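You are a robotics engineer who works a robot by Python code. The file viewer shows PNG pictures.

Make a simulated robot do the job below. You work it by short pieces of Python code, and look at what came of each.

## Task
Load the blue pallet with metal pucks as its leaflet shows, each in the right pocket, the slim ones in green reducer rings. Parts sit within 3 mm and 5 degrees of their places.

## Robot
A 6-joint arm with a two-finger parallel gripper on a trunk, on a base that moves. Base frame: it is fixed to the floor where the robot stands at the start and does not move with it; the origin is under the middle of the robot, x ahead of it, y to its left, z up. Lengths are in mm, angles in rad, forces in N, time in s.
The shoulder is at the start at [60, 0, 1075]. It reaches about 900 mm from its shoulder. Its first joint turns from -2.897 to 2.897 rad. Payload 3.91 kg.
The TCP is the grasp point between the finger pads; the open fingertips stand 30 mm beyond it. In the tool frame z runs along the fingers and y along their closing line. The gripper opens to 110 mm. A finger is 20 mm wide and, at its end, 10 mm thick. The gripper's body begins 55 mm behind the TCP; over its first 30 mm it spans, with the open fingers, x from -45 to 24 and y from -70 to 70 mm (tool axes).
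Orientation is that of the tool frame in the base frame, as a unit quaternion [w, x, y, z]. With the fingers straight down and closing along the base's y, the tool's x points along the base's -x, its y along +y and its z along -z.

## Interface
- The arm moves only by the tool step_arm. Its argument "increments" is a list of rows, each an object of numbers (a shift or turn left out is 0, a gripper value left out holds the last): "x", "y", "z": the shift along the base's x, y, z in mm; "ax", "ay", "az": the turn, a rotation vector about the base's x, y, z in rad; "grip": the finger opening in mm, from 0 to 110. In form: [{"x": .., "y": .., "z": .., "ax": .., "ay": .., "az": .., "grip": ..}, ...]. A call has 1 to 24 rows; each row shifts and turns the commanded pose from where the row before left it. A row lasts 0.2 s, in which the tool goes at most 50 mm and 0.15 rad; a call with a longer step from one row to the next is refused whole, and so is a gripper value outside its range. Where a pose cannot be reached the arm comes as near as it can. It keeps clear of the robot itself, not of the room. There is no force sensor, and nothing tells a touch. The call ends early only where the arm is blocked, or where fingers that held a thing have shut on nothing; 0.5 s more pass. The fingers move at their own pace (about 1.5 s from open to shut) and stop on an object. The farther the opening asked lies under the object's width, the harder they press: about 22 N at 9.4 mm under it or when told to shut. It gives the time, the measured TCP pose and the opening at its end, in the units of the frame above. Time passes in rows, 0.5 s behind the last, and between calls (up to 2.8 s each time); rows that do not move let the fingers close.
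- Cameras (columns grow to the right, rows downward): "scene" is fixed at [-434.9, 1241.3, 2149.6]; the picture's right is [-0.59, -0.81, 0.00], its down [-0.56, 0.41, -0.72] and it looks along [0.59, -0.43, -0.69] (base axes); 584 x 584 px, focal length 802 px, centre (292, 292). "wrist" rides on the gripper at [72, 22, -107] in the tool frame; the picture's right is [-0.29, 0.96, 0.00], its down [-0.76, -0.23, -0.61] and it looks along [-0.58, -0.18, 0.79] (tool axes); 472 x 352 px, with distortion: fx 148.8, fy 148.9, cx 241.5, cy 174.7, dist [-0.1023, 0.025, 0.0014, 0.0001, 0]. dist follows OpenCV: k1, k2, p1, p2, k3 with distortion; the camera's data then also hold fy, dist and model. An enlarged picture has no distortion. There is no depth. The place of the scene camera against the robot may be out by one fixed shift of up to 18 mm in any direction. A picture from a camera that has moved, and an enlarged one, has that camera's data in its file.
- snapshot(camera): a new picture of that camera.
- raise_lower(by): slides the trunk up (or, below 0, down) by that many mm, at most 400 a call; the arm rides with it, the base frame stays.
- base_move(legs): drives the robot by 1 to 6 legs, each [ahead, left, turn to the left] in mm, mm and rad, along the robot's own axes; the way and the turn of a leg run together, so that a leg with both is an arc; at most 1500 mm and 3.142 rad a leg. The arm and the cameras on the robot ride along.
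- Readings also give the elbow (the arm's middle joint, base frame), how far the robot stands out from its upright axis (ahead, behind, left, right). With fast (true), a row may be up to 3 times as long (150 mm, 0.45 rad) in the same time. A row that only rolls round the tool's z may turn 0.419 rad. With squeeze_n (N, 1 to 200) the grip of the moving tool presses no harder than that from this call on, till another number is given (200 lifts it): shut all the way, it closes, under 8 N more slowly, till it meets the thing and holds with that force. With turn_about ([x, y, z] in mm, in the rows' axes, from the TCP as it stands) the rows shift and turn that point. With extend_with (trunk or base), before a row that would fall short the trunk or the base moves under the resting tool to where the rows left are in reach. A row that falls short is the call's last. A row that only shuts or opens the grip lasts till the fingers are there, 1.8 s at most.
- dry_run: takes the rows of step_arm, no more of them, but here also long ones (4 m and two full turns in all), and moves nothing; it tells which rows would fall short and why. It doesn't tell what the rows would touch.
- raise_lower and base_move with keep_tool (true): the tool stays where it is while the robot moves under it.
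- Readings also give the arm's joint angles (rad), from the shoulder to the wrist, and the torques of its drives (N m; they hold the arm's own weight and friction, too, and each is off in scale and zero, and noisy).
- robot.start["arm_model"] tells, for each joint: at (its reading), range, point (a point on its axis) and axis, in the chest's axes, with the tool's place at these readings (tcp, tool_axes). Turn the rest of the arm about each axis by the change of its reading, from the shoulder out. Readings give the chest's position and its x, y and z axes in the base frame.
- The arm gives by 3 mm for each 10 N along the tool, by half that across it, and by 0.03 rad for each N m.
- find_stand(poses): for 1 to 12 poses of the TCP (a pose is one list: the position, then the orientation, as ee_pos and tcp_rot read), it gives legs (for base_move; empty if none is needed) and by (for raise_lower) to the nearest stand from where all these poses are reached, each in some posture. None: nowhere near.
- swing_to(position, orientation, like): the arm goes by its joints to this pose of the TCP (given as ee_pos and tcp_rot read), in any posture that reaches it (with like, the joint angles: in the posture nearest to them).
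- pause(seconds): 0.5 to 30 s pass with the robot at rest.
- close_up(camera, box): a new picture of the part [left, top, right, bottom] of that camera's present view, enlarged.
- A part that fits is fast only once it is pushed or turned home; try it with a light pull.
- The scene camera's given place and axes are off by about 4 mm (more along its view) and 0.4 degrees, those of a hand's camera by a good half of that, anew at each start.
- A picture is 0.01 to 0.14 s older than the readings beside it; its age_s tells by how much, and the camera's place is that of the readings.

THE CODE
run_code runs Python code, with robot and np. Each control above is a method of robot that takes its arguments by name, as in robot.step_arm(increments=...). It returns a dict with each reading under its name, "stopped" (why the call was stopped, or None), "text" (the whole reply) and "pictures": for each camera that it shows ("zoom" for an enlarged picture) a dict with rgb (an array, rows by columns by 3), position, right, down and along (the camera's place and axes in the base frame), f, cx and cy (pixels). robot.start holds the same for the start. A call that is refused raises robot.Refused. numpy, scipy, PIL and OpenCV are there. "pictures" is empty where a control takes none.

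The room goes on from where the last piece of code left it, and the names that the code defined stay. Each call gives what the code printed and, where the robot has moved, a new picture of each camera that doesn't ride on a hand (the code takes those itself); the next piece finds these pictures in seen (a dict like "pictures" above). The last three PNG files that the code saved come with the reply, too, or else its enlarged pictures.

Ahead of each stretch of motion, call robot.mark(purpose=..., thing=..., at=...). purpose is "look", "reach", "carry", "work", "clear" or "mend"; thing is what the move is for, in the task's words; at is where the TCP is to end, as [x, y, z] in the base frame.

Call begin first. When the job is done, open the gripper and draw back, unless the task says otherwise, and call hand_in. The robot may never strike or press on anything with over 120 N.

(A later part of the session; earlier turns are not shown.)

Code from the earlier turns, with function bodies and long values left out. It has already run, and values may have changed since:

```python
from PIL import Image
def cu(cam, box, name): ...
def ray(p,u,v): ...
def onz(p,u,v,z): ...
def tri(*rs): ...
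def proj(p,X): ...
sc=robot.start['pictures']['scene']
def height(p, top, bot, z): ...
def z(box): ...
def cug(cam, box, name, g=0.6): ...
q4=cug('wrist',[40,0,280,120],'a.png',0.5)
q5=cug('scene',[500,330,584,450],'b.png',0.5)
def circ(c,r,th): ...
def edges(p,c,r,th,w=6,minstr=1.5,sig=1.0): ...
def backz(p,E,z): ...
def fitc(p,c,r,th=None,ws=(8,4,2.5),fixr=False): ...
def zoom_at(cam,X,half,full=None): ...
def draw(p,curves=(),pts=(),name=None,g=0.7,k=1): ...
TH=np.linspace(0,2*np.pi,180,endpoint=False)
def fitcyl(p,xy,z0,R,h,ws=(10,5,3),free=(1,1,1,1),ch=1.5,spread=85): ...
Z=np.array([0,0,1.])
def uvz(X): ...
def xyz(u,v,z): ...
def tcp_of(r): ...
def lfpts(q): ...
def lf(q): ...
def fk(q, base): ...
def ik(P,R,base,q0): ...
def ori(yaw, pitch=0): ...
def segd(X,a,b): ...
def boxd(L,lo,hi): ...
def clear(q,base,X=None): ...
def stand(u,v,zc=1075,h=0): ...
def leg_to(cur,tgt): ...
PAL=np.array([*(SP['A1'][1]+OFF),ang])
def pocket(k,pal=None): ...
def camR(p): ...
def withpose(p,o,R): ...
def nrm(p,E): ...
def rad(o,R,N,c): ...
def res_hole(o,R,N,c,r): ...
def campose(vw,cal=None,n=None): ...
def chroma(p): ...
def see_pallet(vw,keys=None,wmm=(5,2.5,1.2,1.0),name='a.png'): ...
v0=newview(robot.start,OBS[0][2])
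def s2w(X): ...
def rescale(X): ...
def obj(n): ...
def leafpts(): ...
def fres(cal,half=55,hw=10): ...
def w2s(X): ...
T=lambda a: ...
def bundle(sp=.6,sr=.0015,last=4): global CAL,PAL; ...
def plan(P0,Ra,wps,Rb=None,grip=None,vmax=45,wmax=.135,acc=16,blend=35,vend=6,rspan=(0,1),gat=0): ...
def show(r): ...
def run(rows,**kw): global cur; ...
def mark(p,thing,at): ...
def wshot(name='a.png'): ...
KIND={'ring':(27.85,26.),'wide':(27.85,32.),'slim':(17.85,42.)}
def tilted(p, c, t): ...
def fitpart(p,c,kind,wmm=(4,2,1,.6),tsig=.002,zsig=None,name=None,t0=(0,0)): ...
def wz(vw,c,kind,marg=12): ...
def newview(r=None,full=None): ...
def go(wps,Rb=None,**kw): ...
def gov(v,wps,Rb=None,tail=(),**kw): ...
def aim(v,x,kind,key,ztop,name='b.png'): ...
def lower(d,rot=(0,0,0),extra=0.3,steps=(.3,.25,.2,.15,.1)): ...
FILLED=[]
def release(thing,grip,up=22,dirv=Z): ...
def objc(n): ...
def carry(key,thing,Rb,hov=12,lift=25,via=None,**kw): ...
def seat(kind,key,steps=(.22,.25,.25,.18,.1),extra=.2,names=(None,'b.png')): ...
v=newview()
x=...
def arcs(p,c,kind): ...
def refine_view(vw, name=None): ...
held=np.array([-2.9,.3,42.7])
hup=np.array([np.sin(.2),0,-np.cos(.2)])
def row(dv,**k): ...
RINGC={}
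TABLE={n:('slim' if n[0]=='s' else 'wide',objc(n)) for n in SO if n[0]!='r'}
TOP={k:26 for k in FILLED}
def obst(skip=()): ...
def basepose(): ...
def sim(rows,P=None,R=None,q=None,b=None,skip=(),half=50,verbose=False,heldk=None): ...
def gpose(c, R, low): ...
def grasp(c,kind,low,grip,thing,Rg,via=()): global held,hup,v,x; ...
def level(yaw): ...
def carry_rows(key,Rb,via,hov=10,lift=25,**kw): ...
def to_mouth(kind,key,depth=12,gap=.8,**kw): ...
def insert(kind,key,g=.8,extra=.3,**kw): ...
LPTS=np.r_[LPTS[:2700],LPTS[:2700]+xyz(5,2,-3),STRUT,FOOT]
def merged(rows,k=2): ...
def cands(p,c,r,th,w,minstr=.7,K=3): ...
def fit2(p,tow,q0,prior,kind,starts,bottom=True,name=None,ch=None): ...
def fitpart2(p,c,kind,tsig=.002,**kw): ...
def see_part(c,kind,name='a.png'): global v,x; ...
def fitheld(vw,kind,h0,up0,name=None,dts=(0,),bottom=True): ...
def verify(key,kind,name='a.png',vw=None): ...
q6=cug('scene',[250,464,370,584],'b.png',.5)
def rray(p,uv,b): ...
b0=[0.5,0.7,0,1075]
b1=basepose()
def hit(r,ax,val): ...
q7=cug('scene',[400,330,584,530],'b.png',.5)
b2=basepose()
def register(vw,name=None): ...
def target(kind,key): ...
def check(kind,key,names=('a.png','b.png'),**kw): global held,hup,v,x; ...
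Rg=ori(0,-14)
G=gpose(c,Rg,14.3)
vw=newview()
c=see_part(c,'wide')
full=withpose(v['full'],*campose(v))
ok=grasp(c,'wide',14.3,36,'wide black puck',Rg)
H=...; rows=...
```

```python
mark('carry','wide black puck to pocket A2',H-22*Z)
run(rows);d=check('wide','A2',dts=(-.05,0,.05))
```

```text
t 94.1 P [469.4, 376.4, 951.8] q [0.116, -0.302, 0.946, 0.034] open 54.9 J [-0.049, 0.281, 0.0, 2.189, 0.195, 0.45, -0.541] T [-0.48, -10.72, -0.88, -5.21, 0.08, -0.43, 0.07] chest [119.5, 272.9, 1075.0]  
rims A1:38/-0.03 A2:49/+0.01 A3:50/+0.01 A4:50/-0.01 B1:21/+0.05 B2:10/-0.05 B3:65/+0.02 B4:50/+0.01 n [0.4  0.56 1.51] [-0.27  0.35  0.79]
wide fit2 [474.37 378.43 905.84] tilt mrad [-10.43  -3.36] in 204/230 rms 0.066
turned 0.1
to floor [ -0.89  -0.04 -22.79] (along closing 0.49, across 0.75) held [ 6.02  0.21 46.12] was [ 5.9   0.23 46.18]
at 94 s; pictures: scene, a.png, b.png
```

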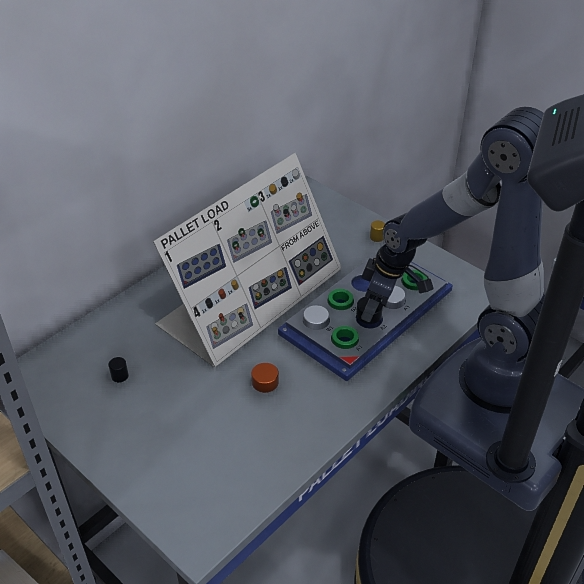

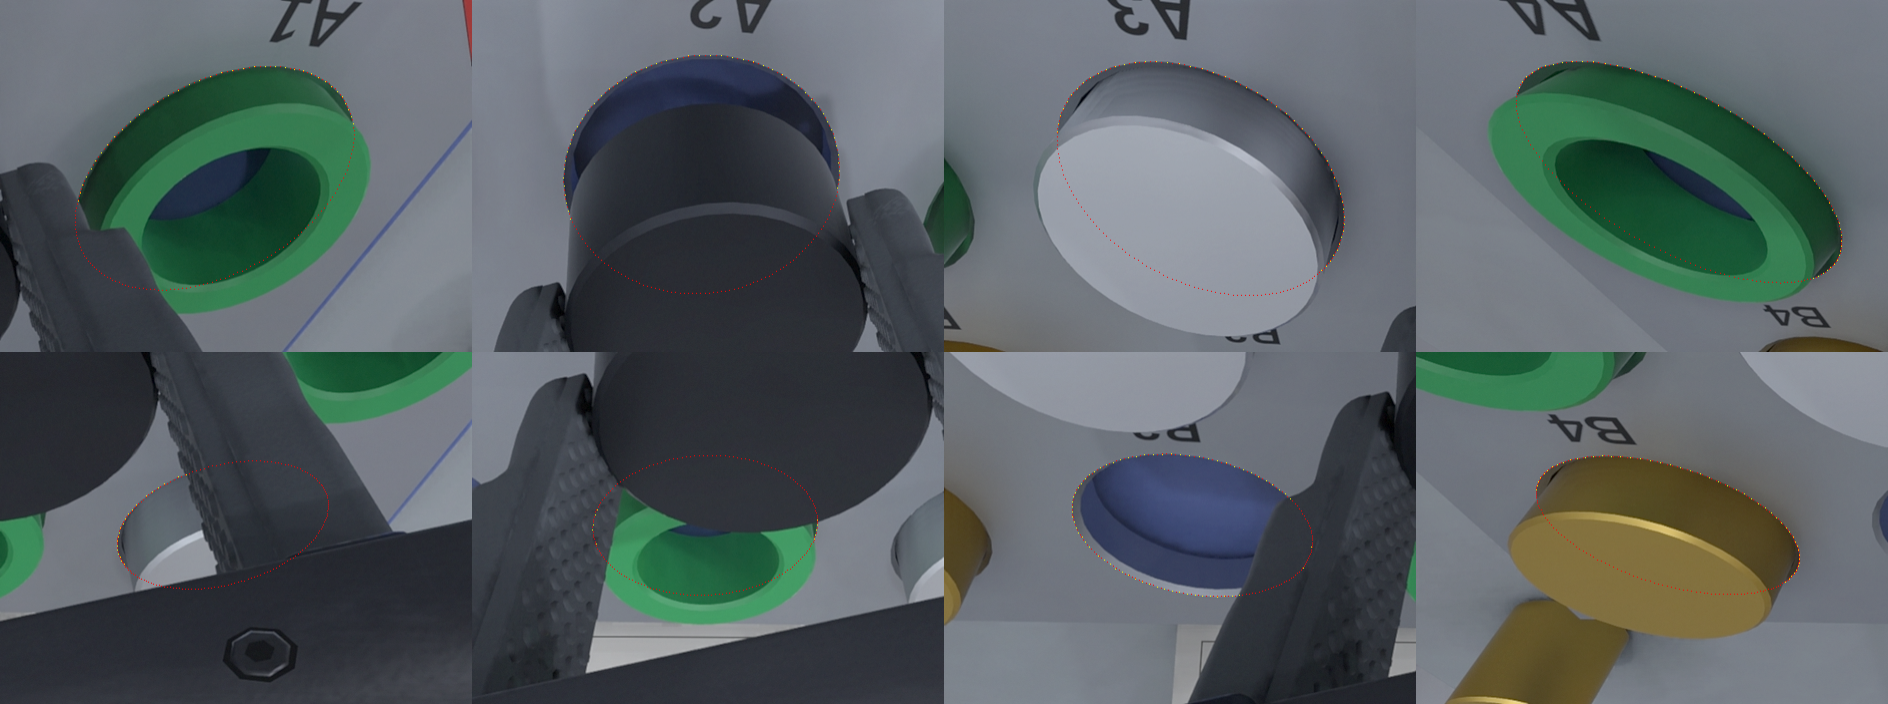

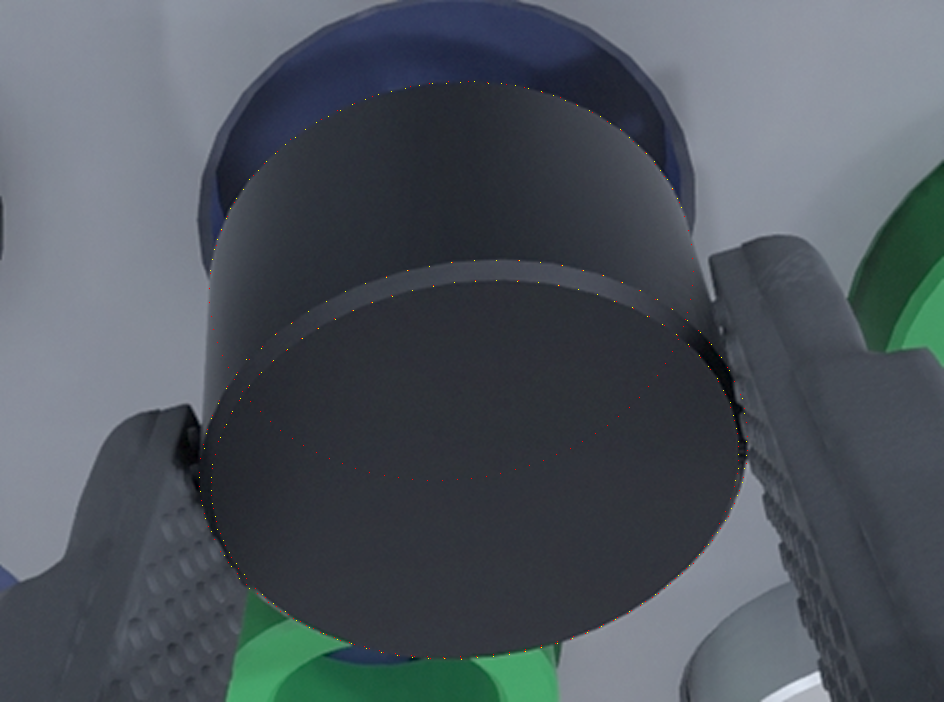

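```python
d=check('wide','A2',names=(None,None))
d=to_mouth('wide','A2')
if np.linalg.norm(d[:2])<.7: d=insert('wide','A2',g=.6,extra=.9)
```

```text
rims A1:38/-0.03 A2:50/+0.01 A3:50/+0.01 A4:50/-0.01 B1:23/+0.06 B2:8/-0.07 B3:67/+0.02 B4:50/+0.01 n [0.4  0.56 1.5 ] [-0.28  0.33  0.78]
wide fit2 [474.38 378.45 905.83] tilt mrad [-10.33  -3.2 ] in 199/230 rms 0.064
turned 0.1
to floor [ -0.91  -0.06 -22.77] (along closing 0.48, across 0.77) held [ 6.01  0.22 46.13] was [ 6.02  0.21 46.12]
t 95.8 P [469.3, 375.1, 942.4] q [0.118, -0.307, 0.944, 0.037] open 54.9 J [-0.045, 0.314, 0.0, 2.201, 0.227, 0.405, -0.583] T [-0.31, -10.0, -0.95, -4.83, 0.17, -0.44, 0.0] chest [119.6, 272.9, 1075.0]  
rims A1:37/-0.03 A2:50/-0.00 A3:50/+0.01 A4:50/-0.01 B1:24/+0.04 B2:16/+0.01 B3:60/+0.01 B4:50/-0.01 n [-0.73 -0.34  1.28] [0.6  0.57 0.64]
wide fit2 [473.88 378.21 895.51] tilt mrad [-6.19 -6.39] in 196/230 rms 0.070
turned -0.7
to floor [ -0.4    0.18 -12.45] (along closing 0.38, across 0.22) held [ 6.02  0.25 46.13] was [ 6.01  0.22 46.13]
t 97.1 P [470.0, 376.3, 926.9] q [0.119, -0.306, 0.944, 0.036] open 55.0 J [-0.047, 0.361, 0.0, 2.211, 0.262, 0.347, -0.618] T [-0.22, -10.94, -0.88, -4.02, 0.18, -0.4, 0.02] chest [119.5, 272.9, 1075.0]  
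rims A1:32/-0.03 A2:44/+0.00 A3:49/+0.00 A4:50/-0.00 B1:13/-0.00 B2:42/+0.02 B3:57/+0.03 B4:50/-0.00 n [0.29 1.74 1.26] [-0.42  1.32  0.38]
wide fit2 [473.65 378.5  881.89] tilt mrad [-4.4  -9.74] in 149/180 rms 0.067
turned -4.0
to floor [-0.17 -0.11  1.17] (along closing 0.01, across 0.21) held [ 5.92  0.25 46.16] was [ 6.02  0.25 46.13]
at 97 s; pictures: scene, a.png, b.png
```

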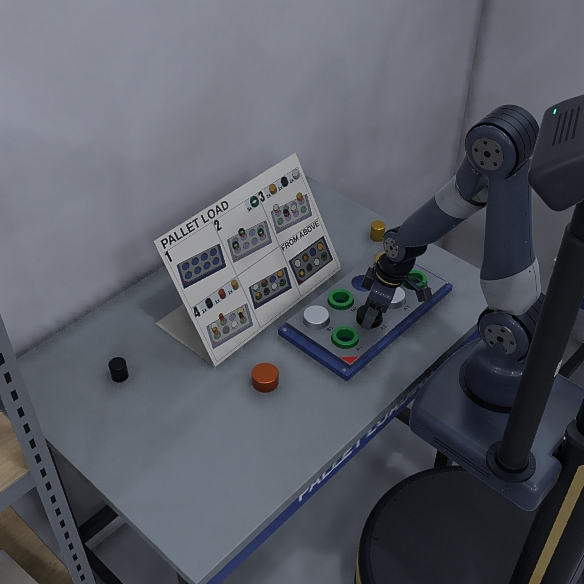

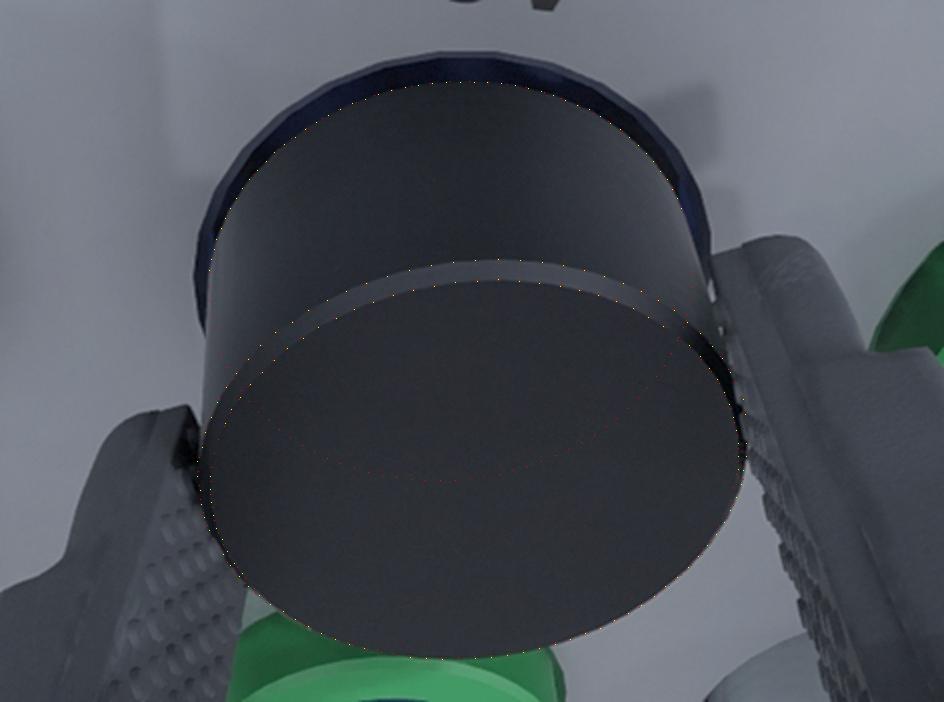

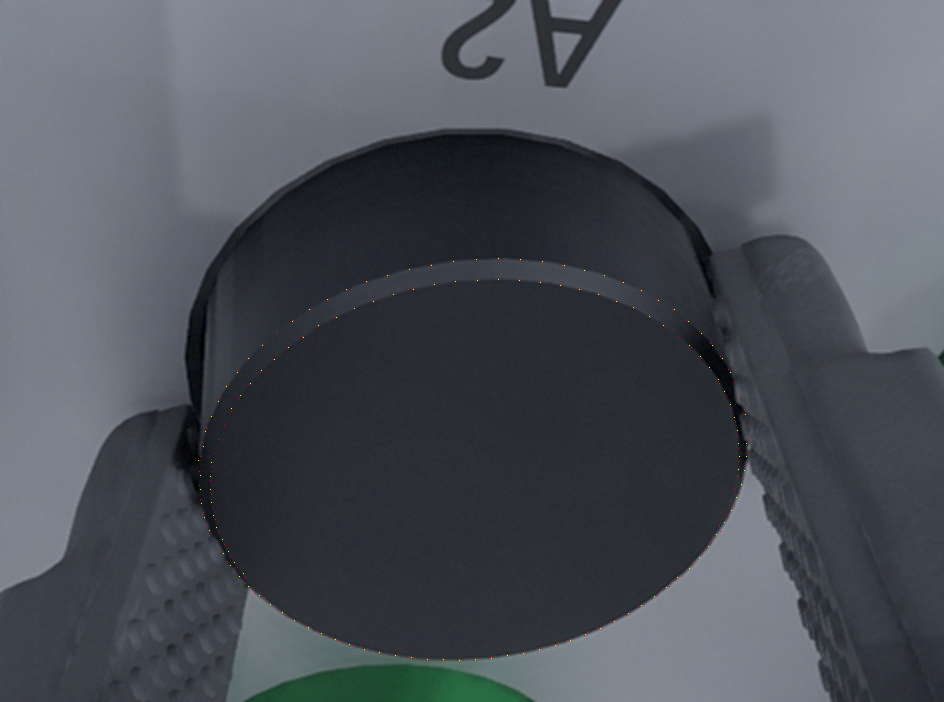

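```python
release('wide black puck in A2',66,up=30);FILLED.append('A2');TOP['A2']=32;TABLE.pop('blk')
vw=register(newview());_=verify('A2','wide','b.png',vw);print(RINGC['A1']);_=verify('A1','ring',None,vw)
c=TABLE['sbrass'][1];Rg=ori(0,0);G=gpose(c,Rg,28);H=G+30*Z
rows=plan(vw['P'],vw['Rt'],[(vw['P']+H)/2+25*Z,H],Rg,blend=150,rspan=(0,.9),grip=58,gat=.3)
sim(rows+[row([0,0,-30])],skip=['sbrass'],half=45)
mark('reach','slim brass puck',G)
run(rows);c=see_part(c,'slim')
```

```text
t 98.3 P [468.8, 375.2, 959.2] q [0.119, -0.306, 0.944, 0.036] open 65.6 J [-0.045, 0.262, 0.0, 2.185, 0.195, 0.471, -0.546] T [-0.36, -7.54, -1.03, -3.89, 0.12, -0.21, 0.02] chest [119.1, 272.8, 1075.0]  
rims A1:34/-0.01 A2:49/-0.02 A3:49/+0.00 A4:50/-0.01 B1:29/+0.07 B2:50/-0.04 B3:59/+0.01 B4:50/+0.02 n [ 0.2   0.93 -0.38] [-0.11 -0.2  -0.38]
wide fit2 [473.39 378.7  881.31] tilt mrad [ 0.25 -0.67] in 155/180 rms 0.057
== A2 wide off its place by [-0.09  0.31 -1.75]
[457.22 459.19 881.65   0.    -0.  ]
ring fit2 [456.73 458.61 881.45] tilt mrad [ 0.74 -0.6 ] in 121/174 rms 0.068
== A1 ring off its place by [-0.77 -0.21 -1.61]
11 rows; ik err 0.0 max dq 0.15 end q [ 0.43  0.91  0.    1.2  -0.    1.03 -0.42]
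{'leaf/body': (66, 6), 'parts/fing': (14, 0)}
t 101.3 P [705.7, 159.8, 948.8] q [0.0, -0.092, 0.996, 0.001] open 58.0 J [0.428, 0.86, 0.0, 1.189, 0.002, 1.093, -0.419] T [-0.7, -20.2, -0.91, -5.23, 0.0, -0.06, 0.07] chest [120.0, 273.3, 1074.5]  
slim fit [704.81 156.79 861.15] tilt mrad [-0.03 -0.22] in 130/130 rms 0.04
slim fit2 [704.89 156.76 861.08] tilt mrad [-0.6  -1.08] in 198/230 rms 0.041
moved [-0.39 -1.63 -0.48] TCP [704.3  159.04 947.09]
at 101 s; pictures: scene, b.png, a.png
```

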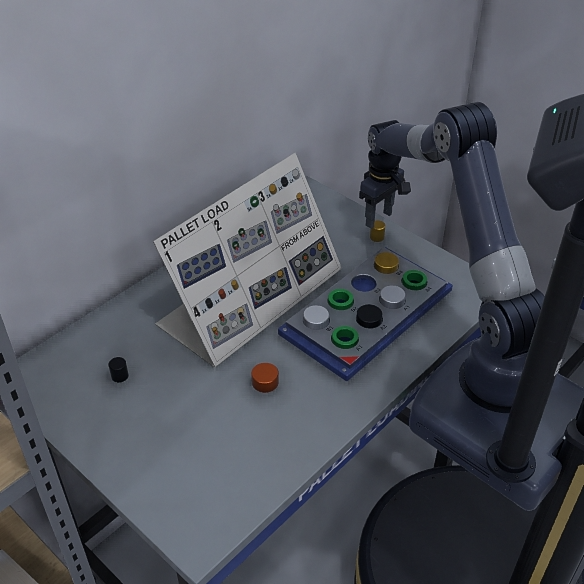

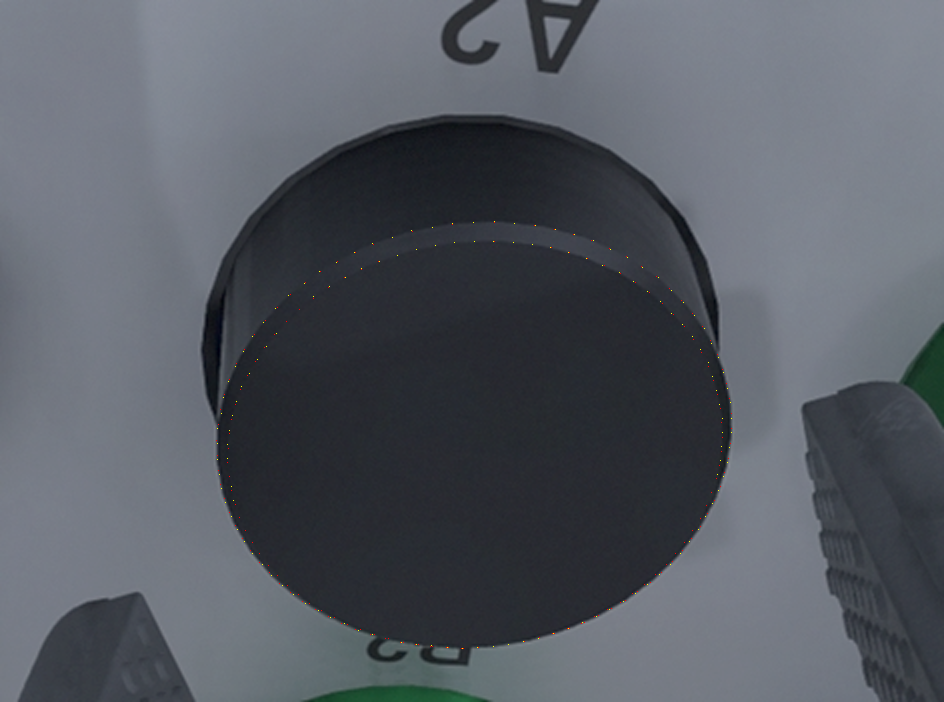

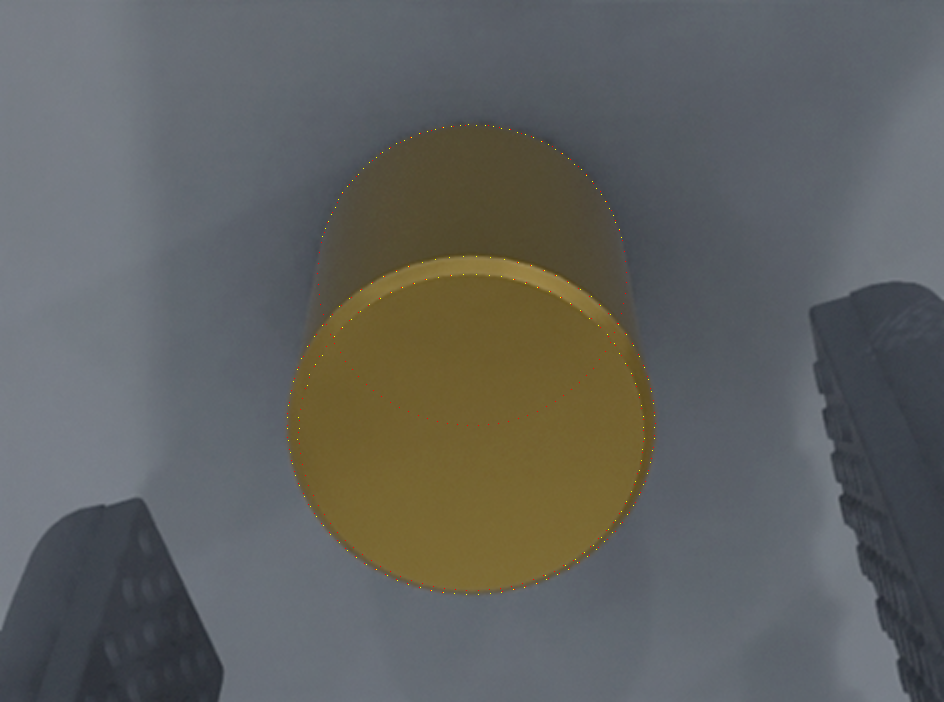

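```python
FLOOR=13.4
def ring_now(vw,key,name=None):
    c=np.r_[RINGC[key][:2],PAL[2]-FLOOR]
    q=fit2(wz(vw,c,'ring',7),lambda q:q,np.r_[c,0,0],lambda q:np.r_[q[3:]/.001,(q[2]-c[2])/.25],'ring',[np.zeros(5)],False,name)
    print('ring off',q[:3]-pocket(key));return q[:3]
def check(kind,key,names=('a.png','b.png'),**kw):
    global v,x,held,hup
    v=register(newview());T=ring_now(v,key,names[0]);x,h,hup=fitheld(v,kind,held,hup,names[1],**kw)
    d=T-x[:3];ey=v['Rt'][:,1];print('to floor',d,'(along closing %.2f, across %.2f)'%(d[:2]@ey[:2],d@np.cross(Z,ey)),'held',h,'was',held);held=h;return d
ok=grasp(c,'slim',28,18,'slim brass puck',Rg);print(ok)
if ok:
    P=v['P'];rows,H=carry_rows('A1',level(10),[np.r_[P[:2],995],xyz(590,150,1002)],hov=23,lift=22,blend=60,acc=14,vmax=45)
    sim(rows,skip=['sbrass'],half=32,heldk='slim')
    mark('carry','slim brass puck into the ring in A1',H-36*Z)
    run(rows);d=check('slim','A1',dts=(-.05,0,.05))
```

```text
slim fit [704.88 156.75 860.9 ] tilt mrad [-0.07 -0.18] in 130/130 rms 0.04
slim fit2 [704.89 156.76 861.08] tilt mrad [-0.7  -1.09] in 200/230 rms 0.041
moved [ 0. -0. -0.] TCP [704.3  159.04 947.09]
4 rows
t 102.9 P [705.8, 158.7, 922.0] q [-0.002, -0.093, 0.996, 0.002] open 35.1 J [0.433, 0.906, 0.0, 1.197, 0.002, 1.04, -0.422] T [-0.63, -20.18, -0.99, -5.18, 0.04, 0.05, 0.02] chest [120.1, 273.2, 1074.5]  
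slim fit2 [705.39 156.75 860.45] tilt mrad [-0.53 -0.69] in 196/230 rms 0.056
turned -0.6
held [-0.32  0.25 58.7 ]
True
14 rows; ik err 0.0 max dq 0.15 end q [-0.36  0.35  0.    1.94  0.    0.85  0.19]
{'parts/fing': (36, 13), 'parts/held': (9, 13)}
t 106.8 P [458.1, 461.4, 977.5] q [0.001, -0.18, 0.984, -0.001] open 35.1 J [-0.365, 0.349, 0.0, 1.941, 0.0, 0.85, 0.199] T [-0.06, -11.21, -1.07, -5.34, 0.04, -0.03, -0.03] chest [120.3, 272.9, 1074.7]  
rims A1:50/-0.02 A2:48/-0.04 A3:48/+0.05 A4:50/-0.01 B1:28/-0.02 B2:24/-0.02 B3:88/-0.01 n [-0.39 -0.42 -0.08] [0.23 0.59 0.27]
ring fit2 [456.72 458.98 881.58] tilt mrad [0.03 0.03] in 117/156 rms 0.056
ring off [ -0.77   0.16 -13.48]
slim fit2 [457.43 459.89 919.04] tilt mrad [-2.92 -3.41] in 184/230 rms 0.045
turned 1.3
to floor [ -0.7   -0.91 -37.46] (along closing -0.60, across 0.98) held [-0.19  0.31 58.26] was [-0.32  0.25 58.7 ]
at 107 s; pictures: scene, c.png, a.png, b.png
```

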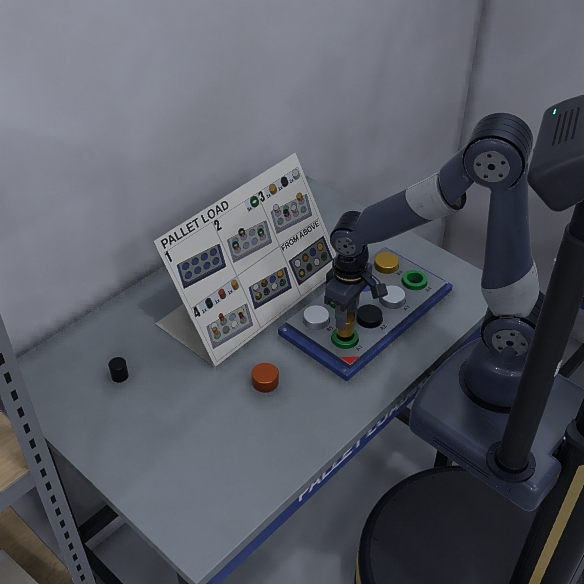

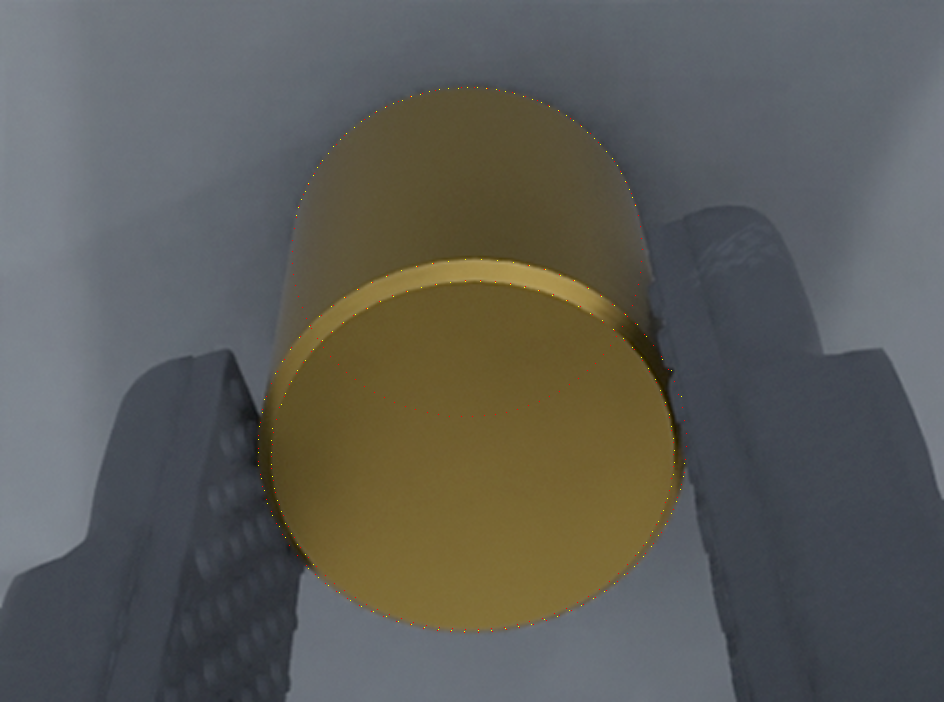

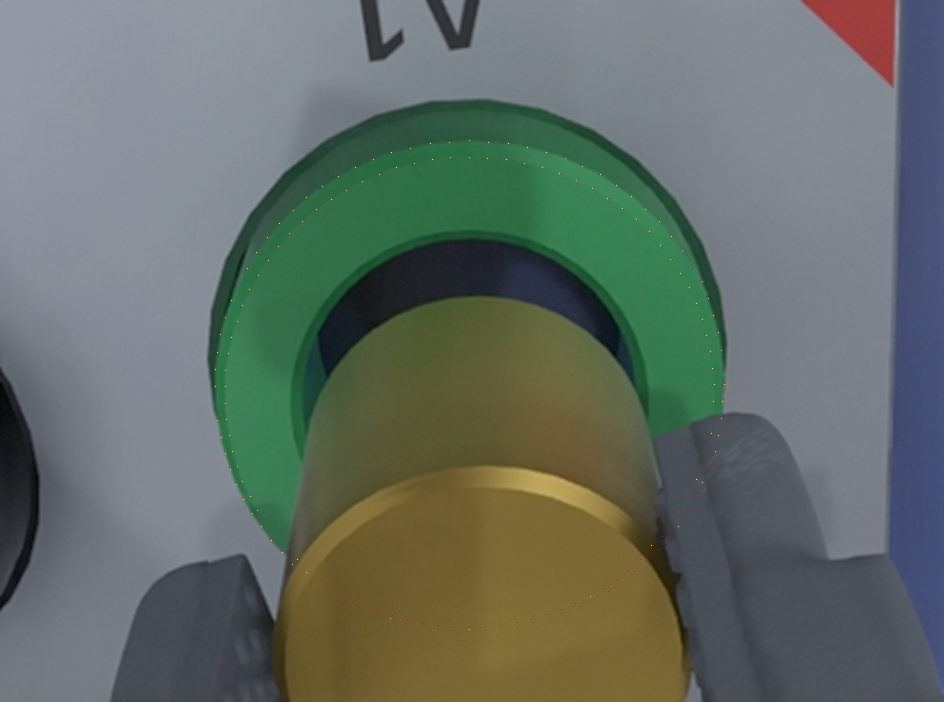

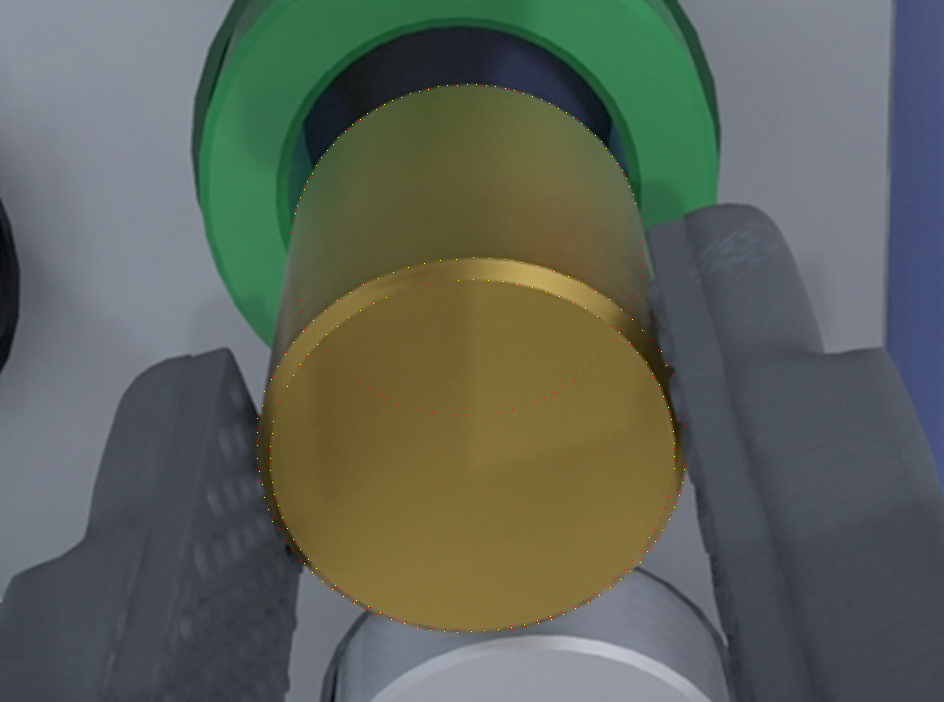

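```python
d=to_mouth('slim','A1',depth=26)
if np.linalg.norm(d[:2])<.7: d=insert('slim','A1',g=.6,extra=-.3)
```

```text
t 107.4 P [456.3, 459.4, 967.0] q [0.001, -0.18, 0.984, -0.001] open 35.1 J [-0.365, 0.372, 0.0, 1.955, 0.0, 0.815, 0.199] T [-0.32, -12.33, -0.94, -4.56, 0.07, 0.01, -0.03] chest [120.3, 272.9, 1074.7]  
rims A1:48/-0.00 A2:48/-0.02 A3:50/+0.03 A4:50/-0.03 B1:31/+0.04 B2:29/-0.02 B3:89/-0.01 n [ 0.28 -0.78  0.45] [ 1.53 -0.19 -0.69]
ring fit2 [456.66 458.98 881.64] tilt mrad [0.03 0.09] in 117/160 rms 0.062
ring off [ -0.83   0.16 -13.42]
slim fit2 [456.78 459.09 908.62] tilt mrad [-2.94 -3.3 ] in 190/230 rms 0.058
turned 0.5
to floor [ -0.11  -0.11 -26.98] (along closing -0.06, across 0.15) held [-0.2   0.28 58.37] was [-0.19  0.31 58.26]
t 108.9 P [458.2, 458.7, 940.3] q [0.0, -0.18, 0.984, 0.0] open 35.1 J [-0.363, 0.44, 0.0, 1.972, 0.0, 0.73, 0.197] T [-0.46, -13.02, -0.88, -4.14, -0.04, -0.13, 0.06] chest [120.3, 272.9, 1074.7]  
rims A1:43/-0.01 A2:48/-0.03 A3:50/+0.03 A4:43/-0.01 B1:41/+0.00 B2:24/-0.04 B3:66/-0.02 n [ 0.34 -0.31  0.45] [0.36 0.18 0.35]
ring fit2 [457.71 459.   881.65] tilt mrad [-0.    0.04] in 93/166 rms 0.057
ring off [  0.22   0.18 -13.41]
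slim fit2 [457.21 459.17 882.2 ] tilt mrad [-1.57  2.6 ] in 161/180 rms 0.042
turned 3.3
to floor [ 0.5  -0.17 -0.55] (along closing -0.34, across -0.41) held [ 0.03  0.42 58.28] was [-0.2   0.28 58.37]
at 109 s; pictures: scene, a.png, b.png
```

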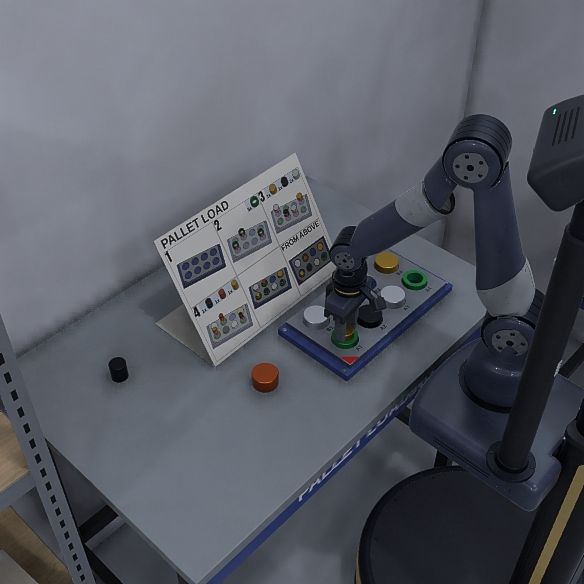

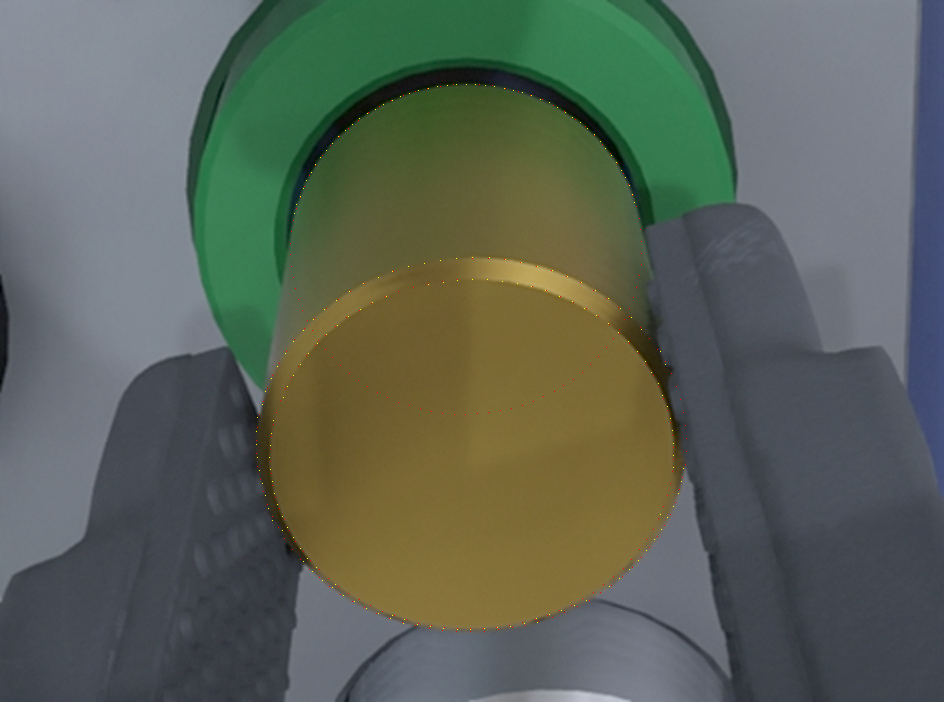

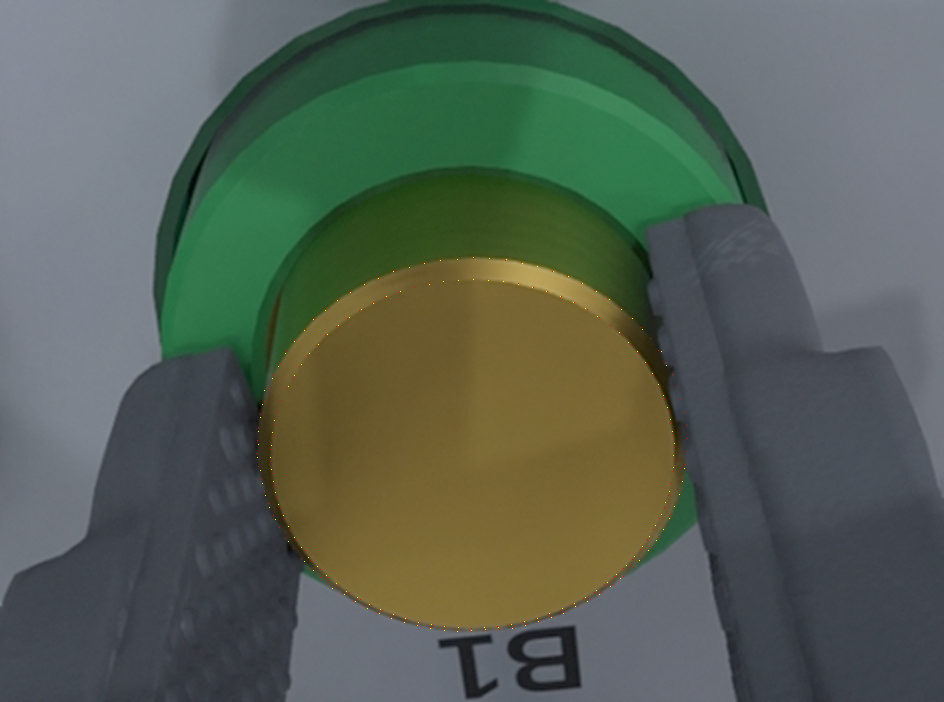

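```python
P=newview()['P'];mark('clear','slim brass puck in A1',P+75*Z)
run([{'grip':56.}]);TOP['A1']=42;TABLE.pop('sbrass')
cur=robot.raise_lower(by=75);print(cur['text'])
vw=register(newview());_=verify('A1','slim','a.png',vw);_=verify('A1','ring',None,vw)
q8=cug('scene',[400,310,584,510],'b.png',.5);b3=basepose();wshot('c.png');
```

```text
t 109.7 P [458.1, 458.7, 939.8] q [0.0, -0.18, 0.984, -0.001] open 56.2 J [-0.363, 0.442, 0.0, 1.974, -0.002, 0.728, 0.199] T [-0.61, -11.46, -0.92, -3.39, 0.04, 0.04, 0.02] chest [120.2, 272.8, 1074.7]  
time: 111.2
ee_pos: [457.1, 460.1, 1015.6]
tcp_rot: [0.0, -0.18, 0.984, -0.001]
opening: 56.2
joint angles: [-0.363, 0.442, 0.0, 1.974, -0.002, 0.728, 0.199]
joint torques: [-0.49, -11.67, -0.85, -3.87, 0.07, 0.07, 0.03]
elbow: [287.7, 351.8, 1494.7]
trunk travel left (down, up): [-590.0, 0.0]
robot x, y, heading: [121.3, 273.1, 0.195]
stands out: [425.0, 296.0, 296.0, 296.0]
chest position: [119.7, 273.1, 1150.3]
chest axes: [[0.9808, 0.1951, -0.0004], [-0.1951, 0.9808, -0.0007], [0.0003, 0.0008, 1.0]]
rims A1:50/-0.01 A2:48/-0.06 A3:50/+0.01 B1:50/+0.00 B2:33/-0.02 B3:87/+0.00 n [ 0.66  0.43 -0.63] [ 0.85 -0.53 -2.21]
slim fit2 [457.69 459.23 882.61] tilt mrad [ 0.01 -0.55] in 179/180 rms 0.048
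== A1 slim off its place by [ 0.2   0.42 -0.45]
ring fit2 [457.7  459.07 881.55] tilt mrad [0.56 1.56] in 158/180 rms 0.047
== A1 ring off its place by [ 0.21  0.25 -1.51]
at 111 s; pictures: scene, a.png, b.png, c.png
```

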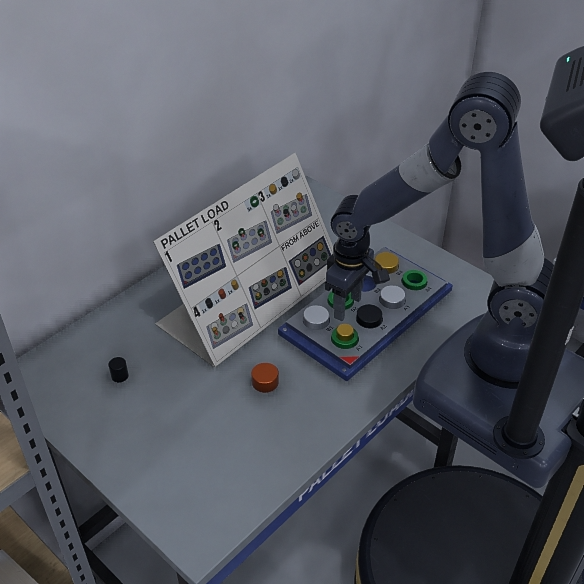

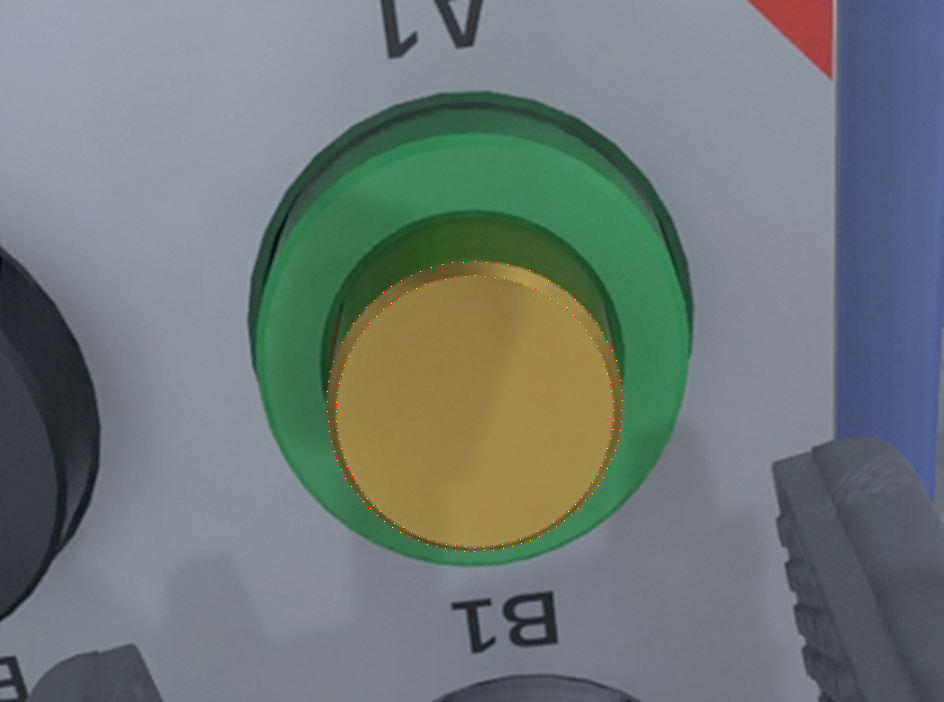

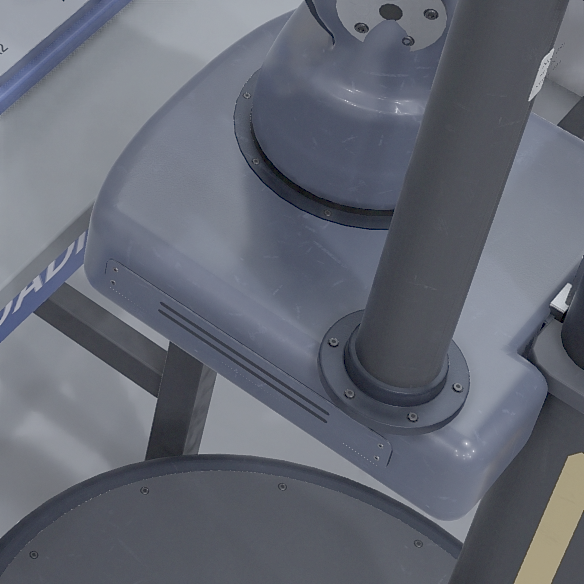

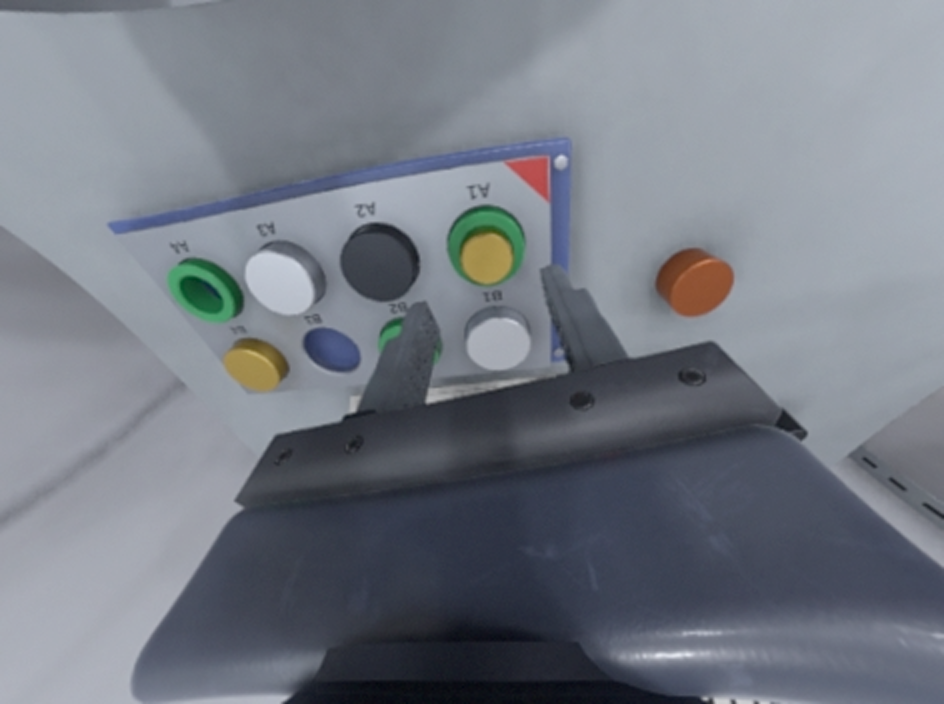

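```python
KIND['slim']=(17.91,42.)
full=withpose(vw['full'],*campose(vw));print('pallet plate front',uvz(onz(full,274,77.5,PAL[2])),'base',uvz(onz(full,284,69.5,875)))
print('screw',tri(rray(q5,(431,269),b0),rray(q6,(107,507),b1),rray(q7,(104,280),b2),rray(q8,(116,269),b3)))
print('bottom sil',hit(rray(q8,(250,395),b3),1,177),hit(rray(q7,(250,414),b2),1,177))
for uv in[(190,77),(230,46),(270,22)]: print('front',hit(rray(q8,uv,b3),2,885),hit(rray(q8,uv,b3),2,895))
# front from the wrist view at the start (silhouette = lower front edge)
o_,R_=campose(v0);q4c=withpose(q4,o_,R_)
for uv in[(190,37),(240,20),(265,2)]: print('wrist front',onz(q4c,*uv,835),onz(q4c,*uv,850))
# forearm
qn=np.array(cur['joint angles']);_,_,pts=fk(qn,b3);p=zoom_at('scene',w2s((pts[4]+pts[5]*2)/3),60,sc)
e=(pts[5]-pts[4]);e/=np.linalg.norm(e);cvs=[]
for s_ in(0,.25,.5,.7):
    Cc=pts[4]+s_*(pts[5]-pts[4]);a1=np.cross(e,Z);a1/=np.linalg.norm(a1);a2=np.cross(e,a1)
    cvs.append(w2s(Cc+38*(np.cos(TH)[:,None]*a1+np.sin(TH)[:,None]*a2)))
draw(p,cvs,name='a.png',k=2,g=.6)
# ridge corners
for X in (LPTS[2640],LPTS[2699]): print('ridge',uvz(X))
ims=[]
for X in (LPTS[2640],LPTS[2699]):
    p=zoom_at('scene',w2s(X),20,sc);ims.append(draw(p,[w2s(LPTS[:2700])],g=.7))
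Image.fromarray(np.hstack(ims)).save('b.png')
```

```text
pallet plate front [479.78 411.78 895.06] base [472.6  429.44 875.  ]
screw (array([122.1 , 177.52, 870.6 ]), [0.5, 1.0, 0.5, 0.2])
bottom sil [ 12.67 177.   836.56] [ -0.16 177.   836.71]
front [180.08  15.53 885.  ] [175.61  24.24 895.  ]
front [176.89 -28.47 885.  ] [172.44 -19.39 895.  ]
front [169.66 -67.74 885.  ] [165.27 -58.33 895.  ]
wrist front [171.29 -31.81 835.  ] [176.87 -25.44 850.  ]
wrist front [176.46  19.79 835.  ] [181.84  24.12 850.  ]
wrist front [174.32  47.73 835.  ] [179.78  50.95 850.  ]
ridge [ 848.02  594.8  1127.46]
ridge [ 858.58  178.15 1127.46]
at 111 s; pictures: a.png, b.png
```

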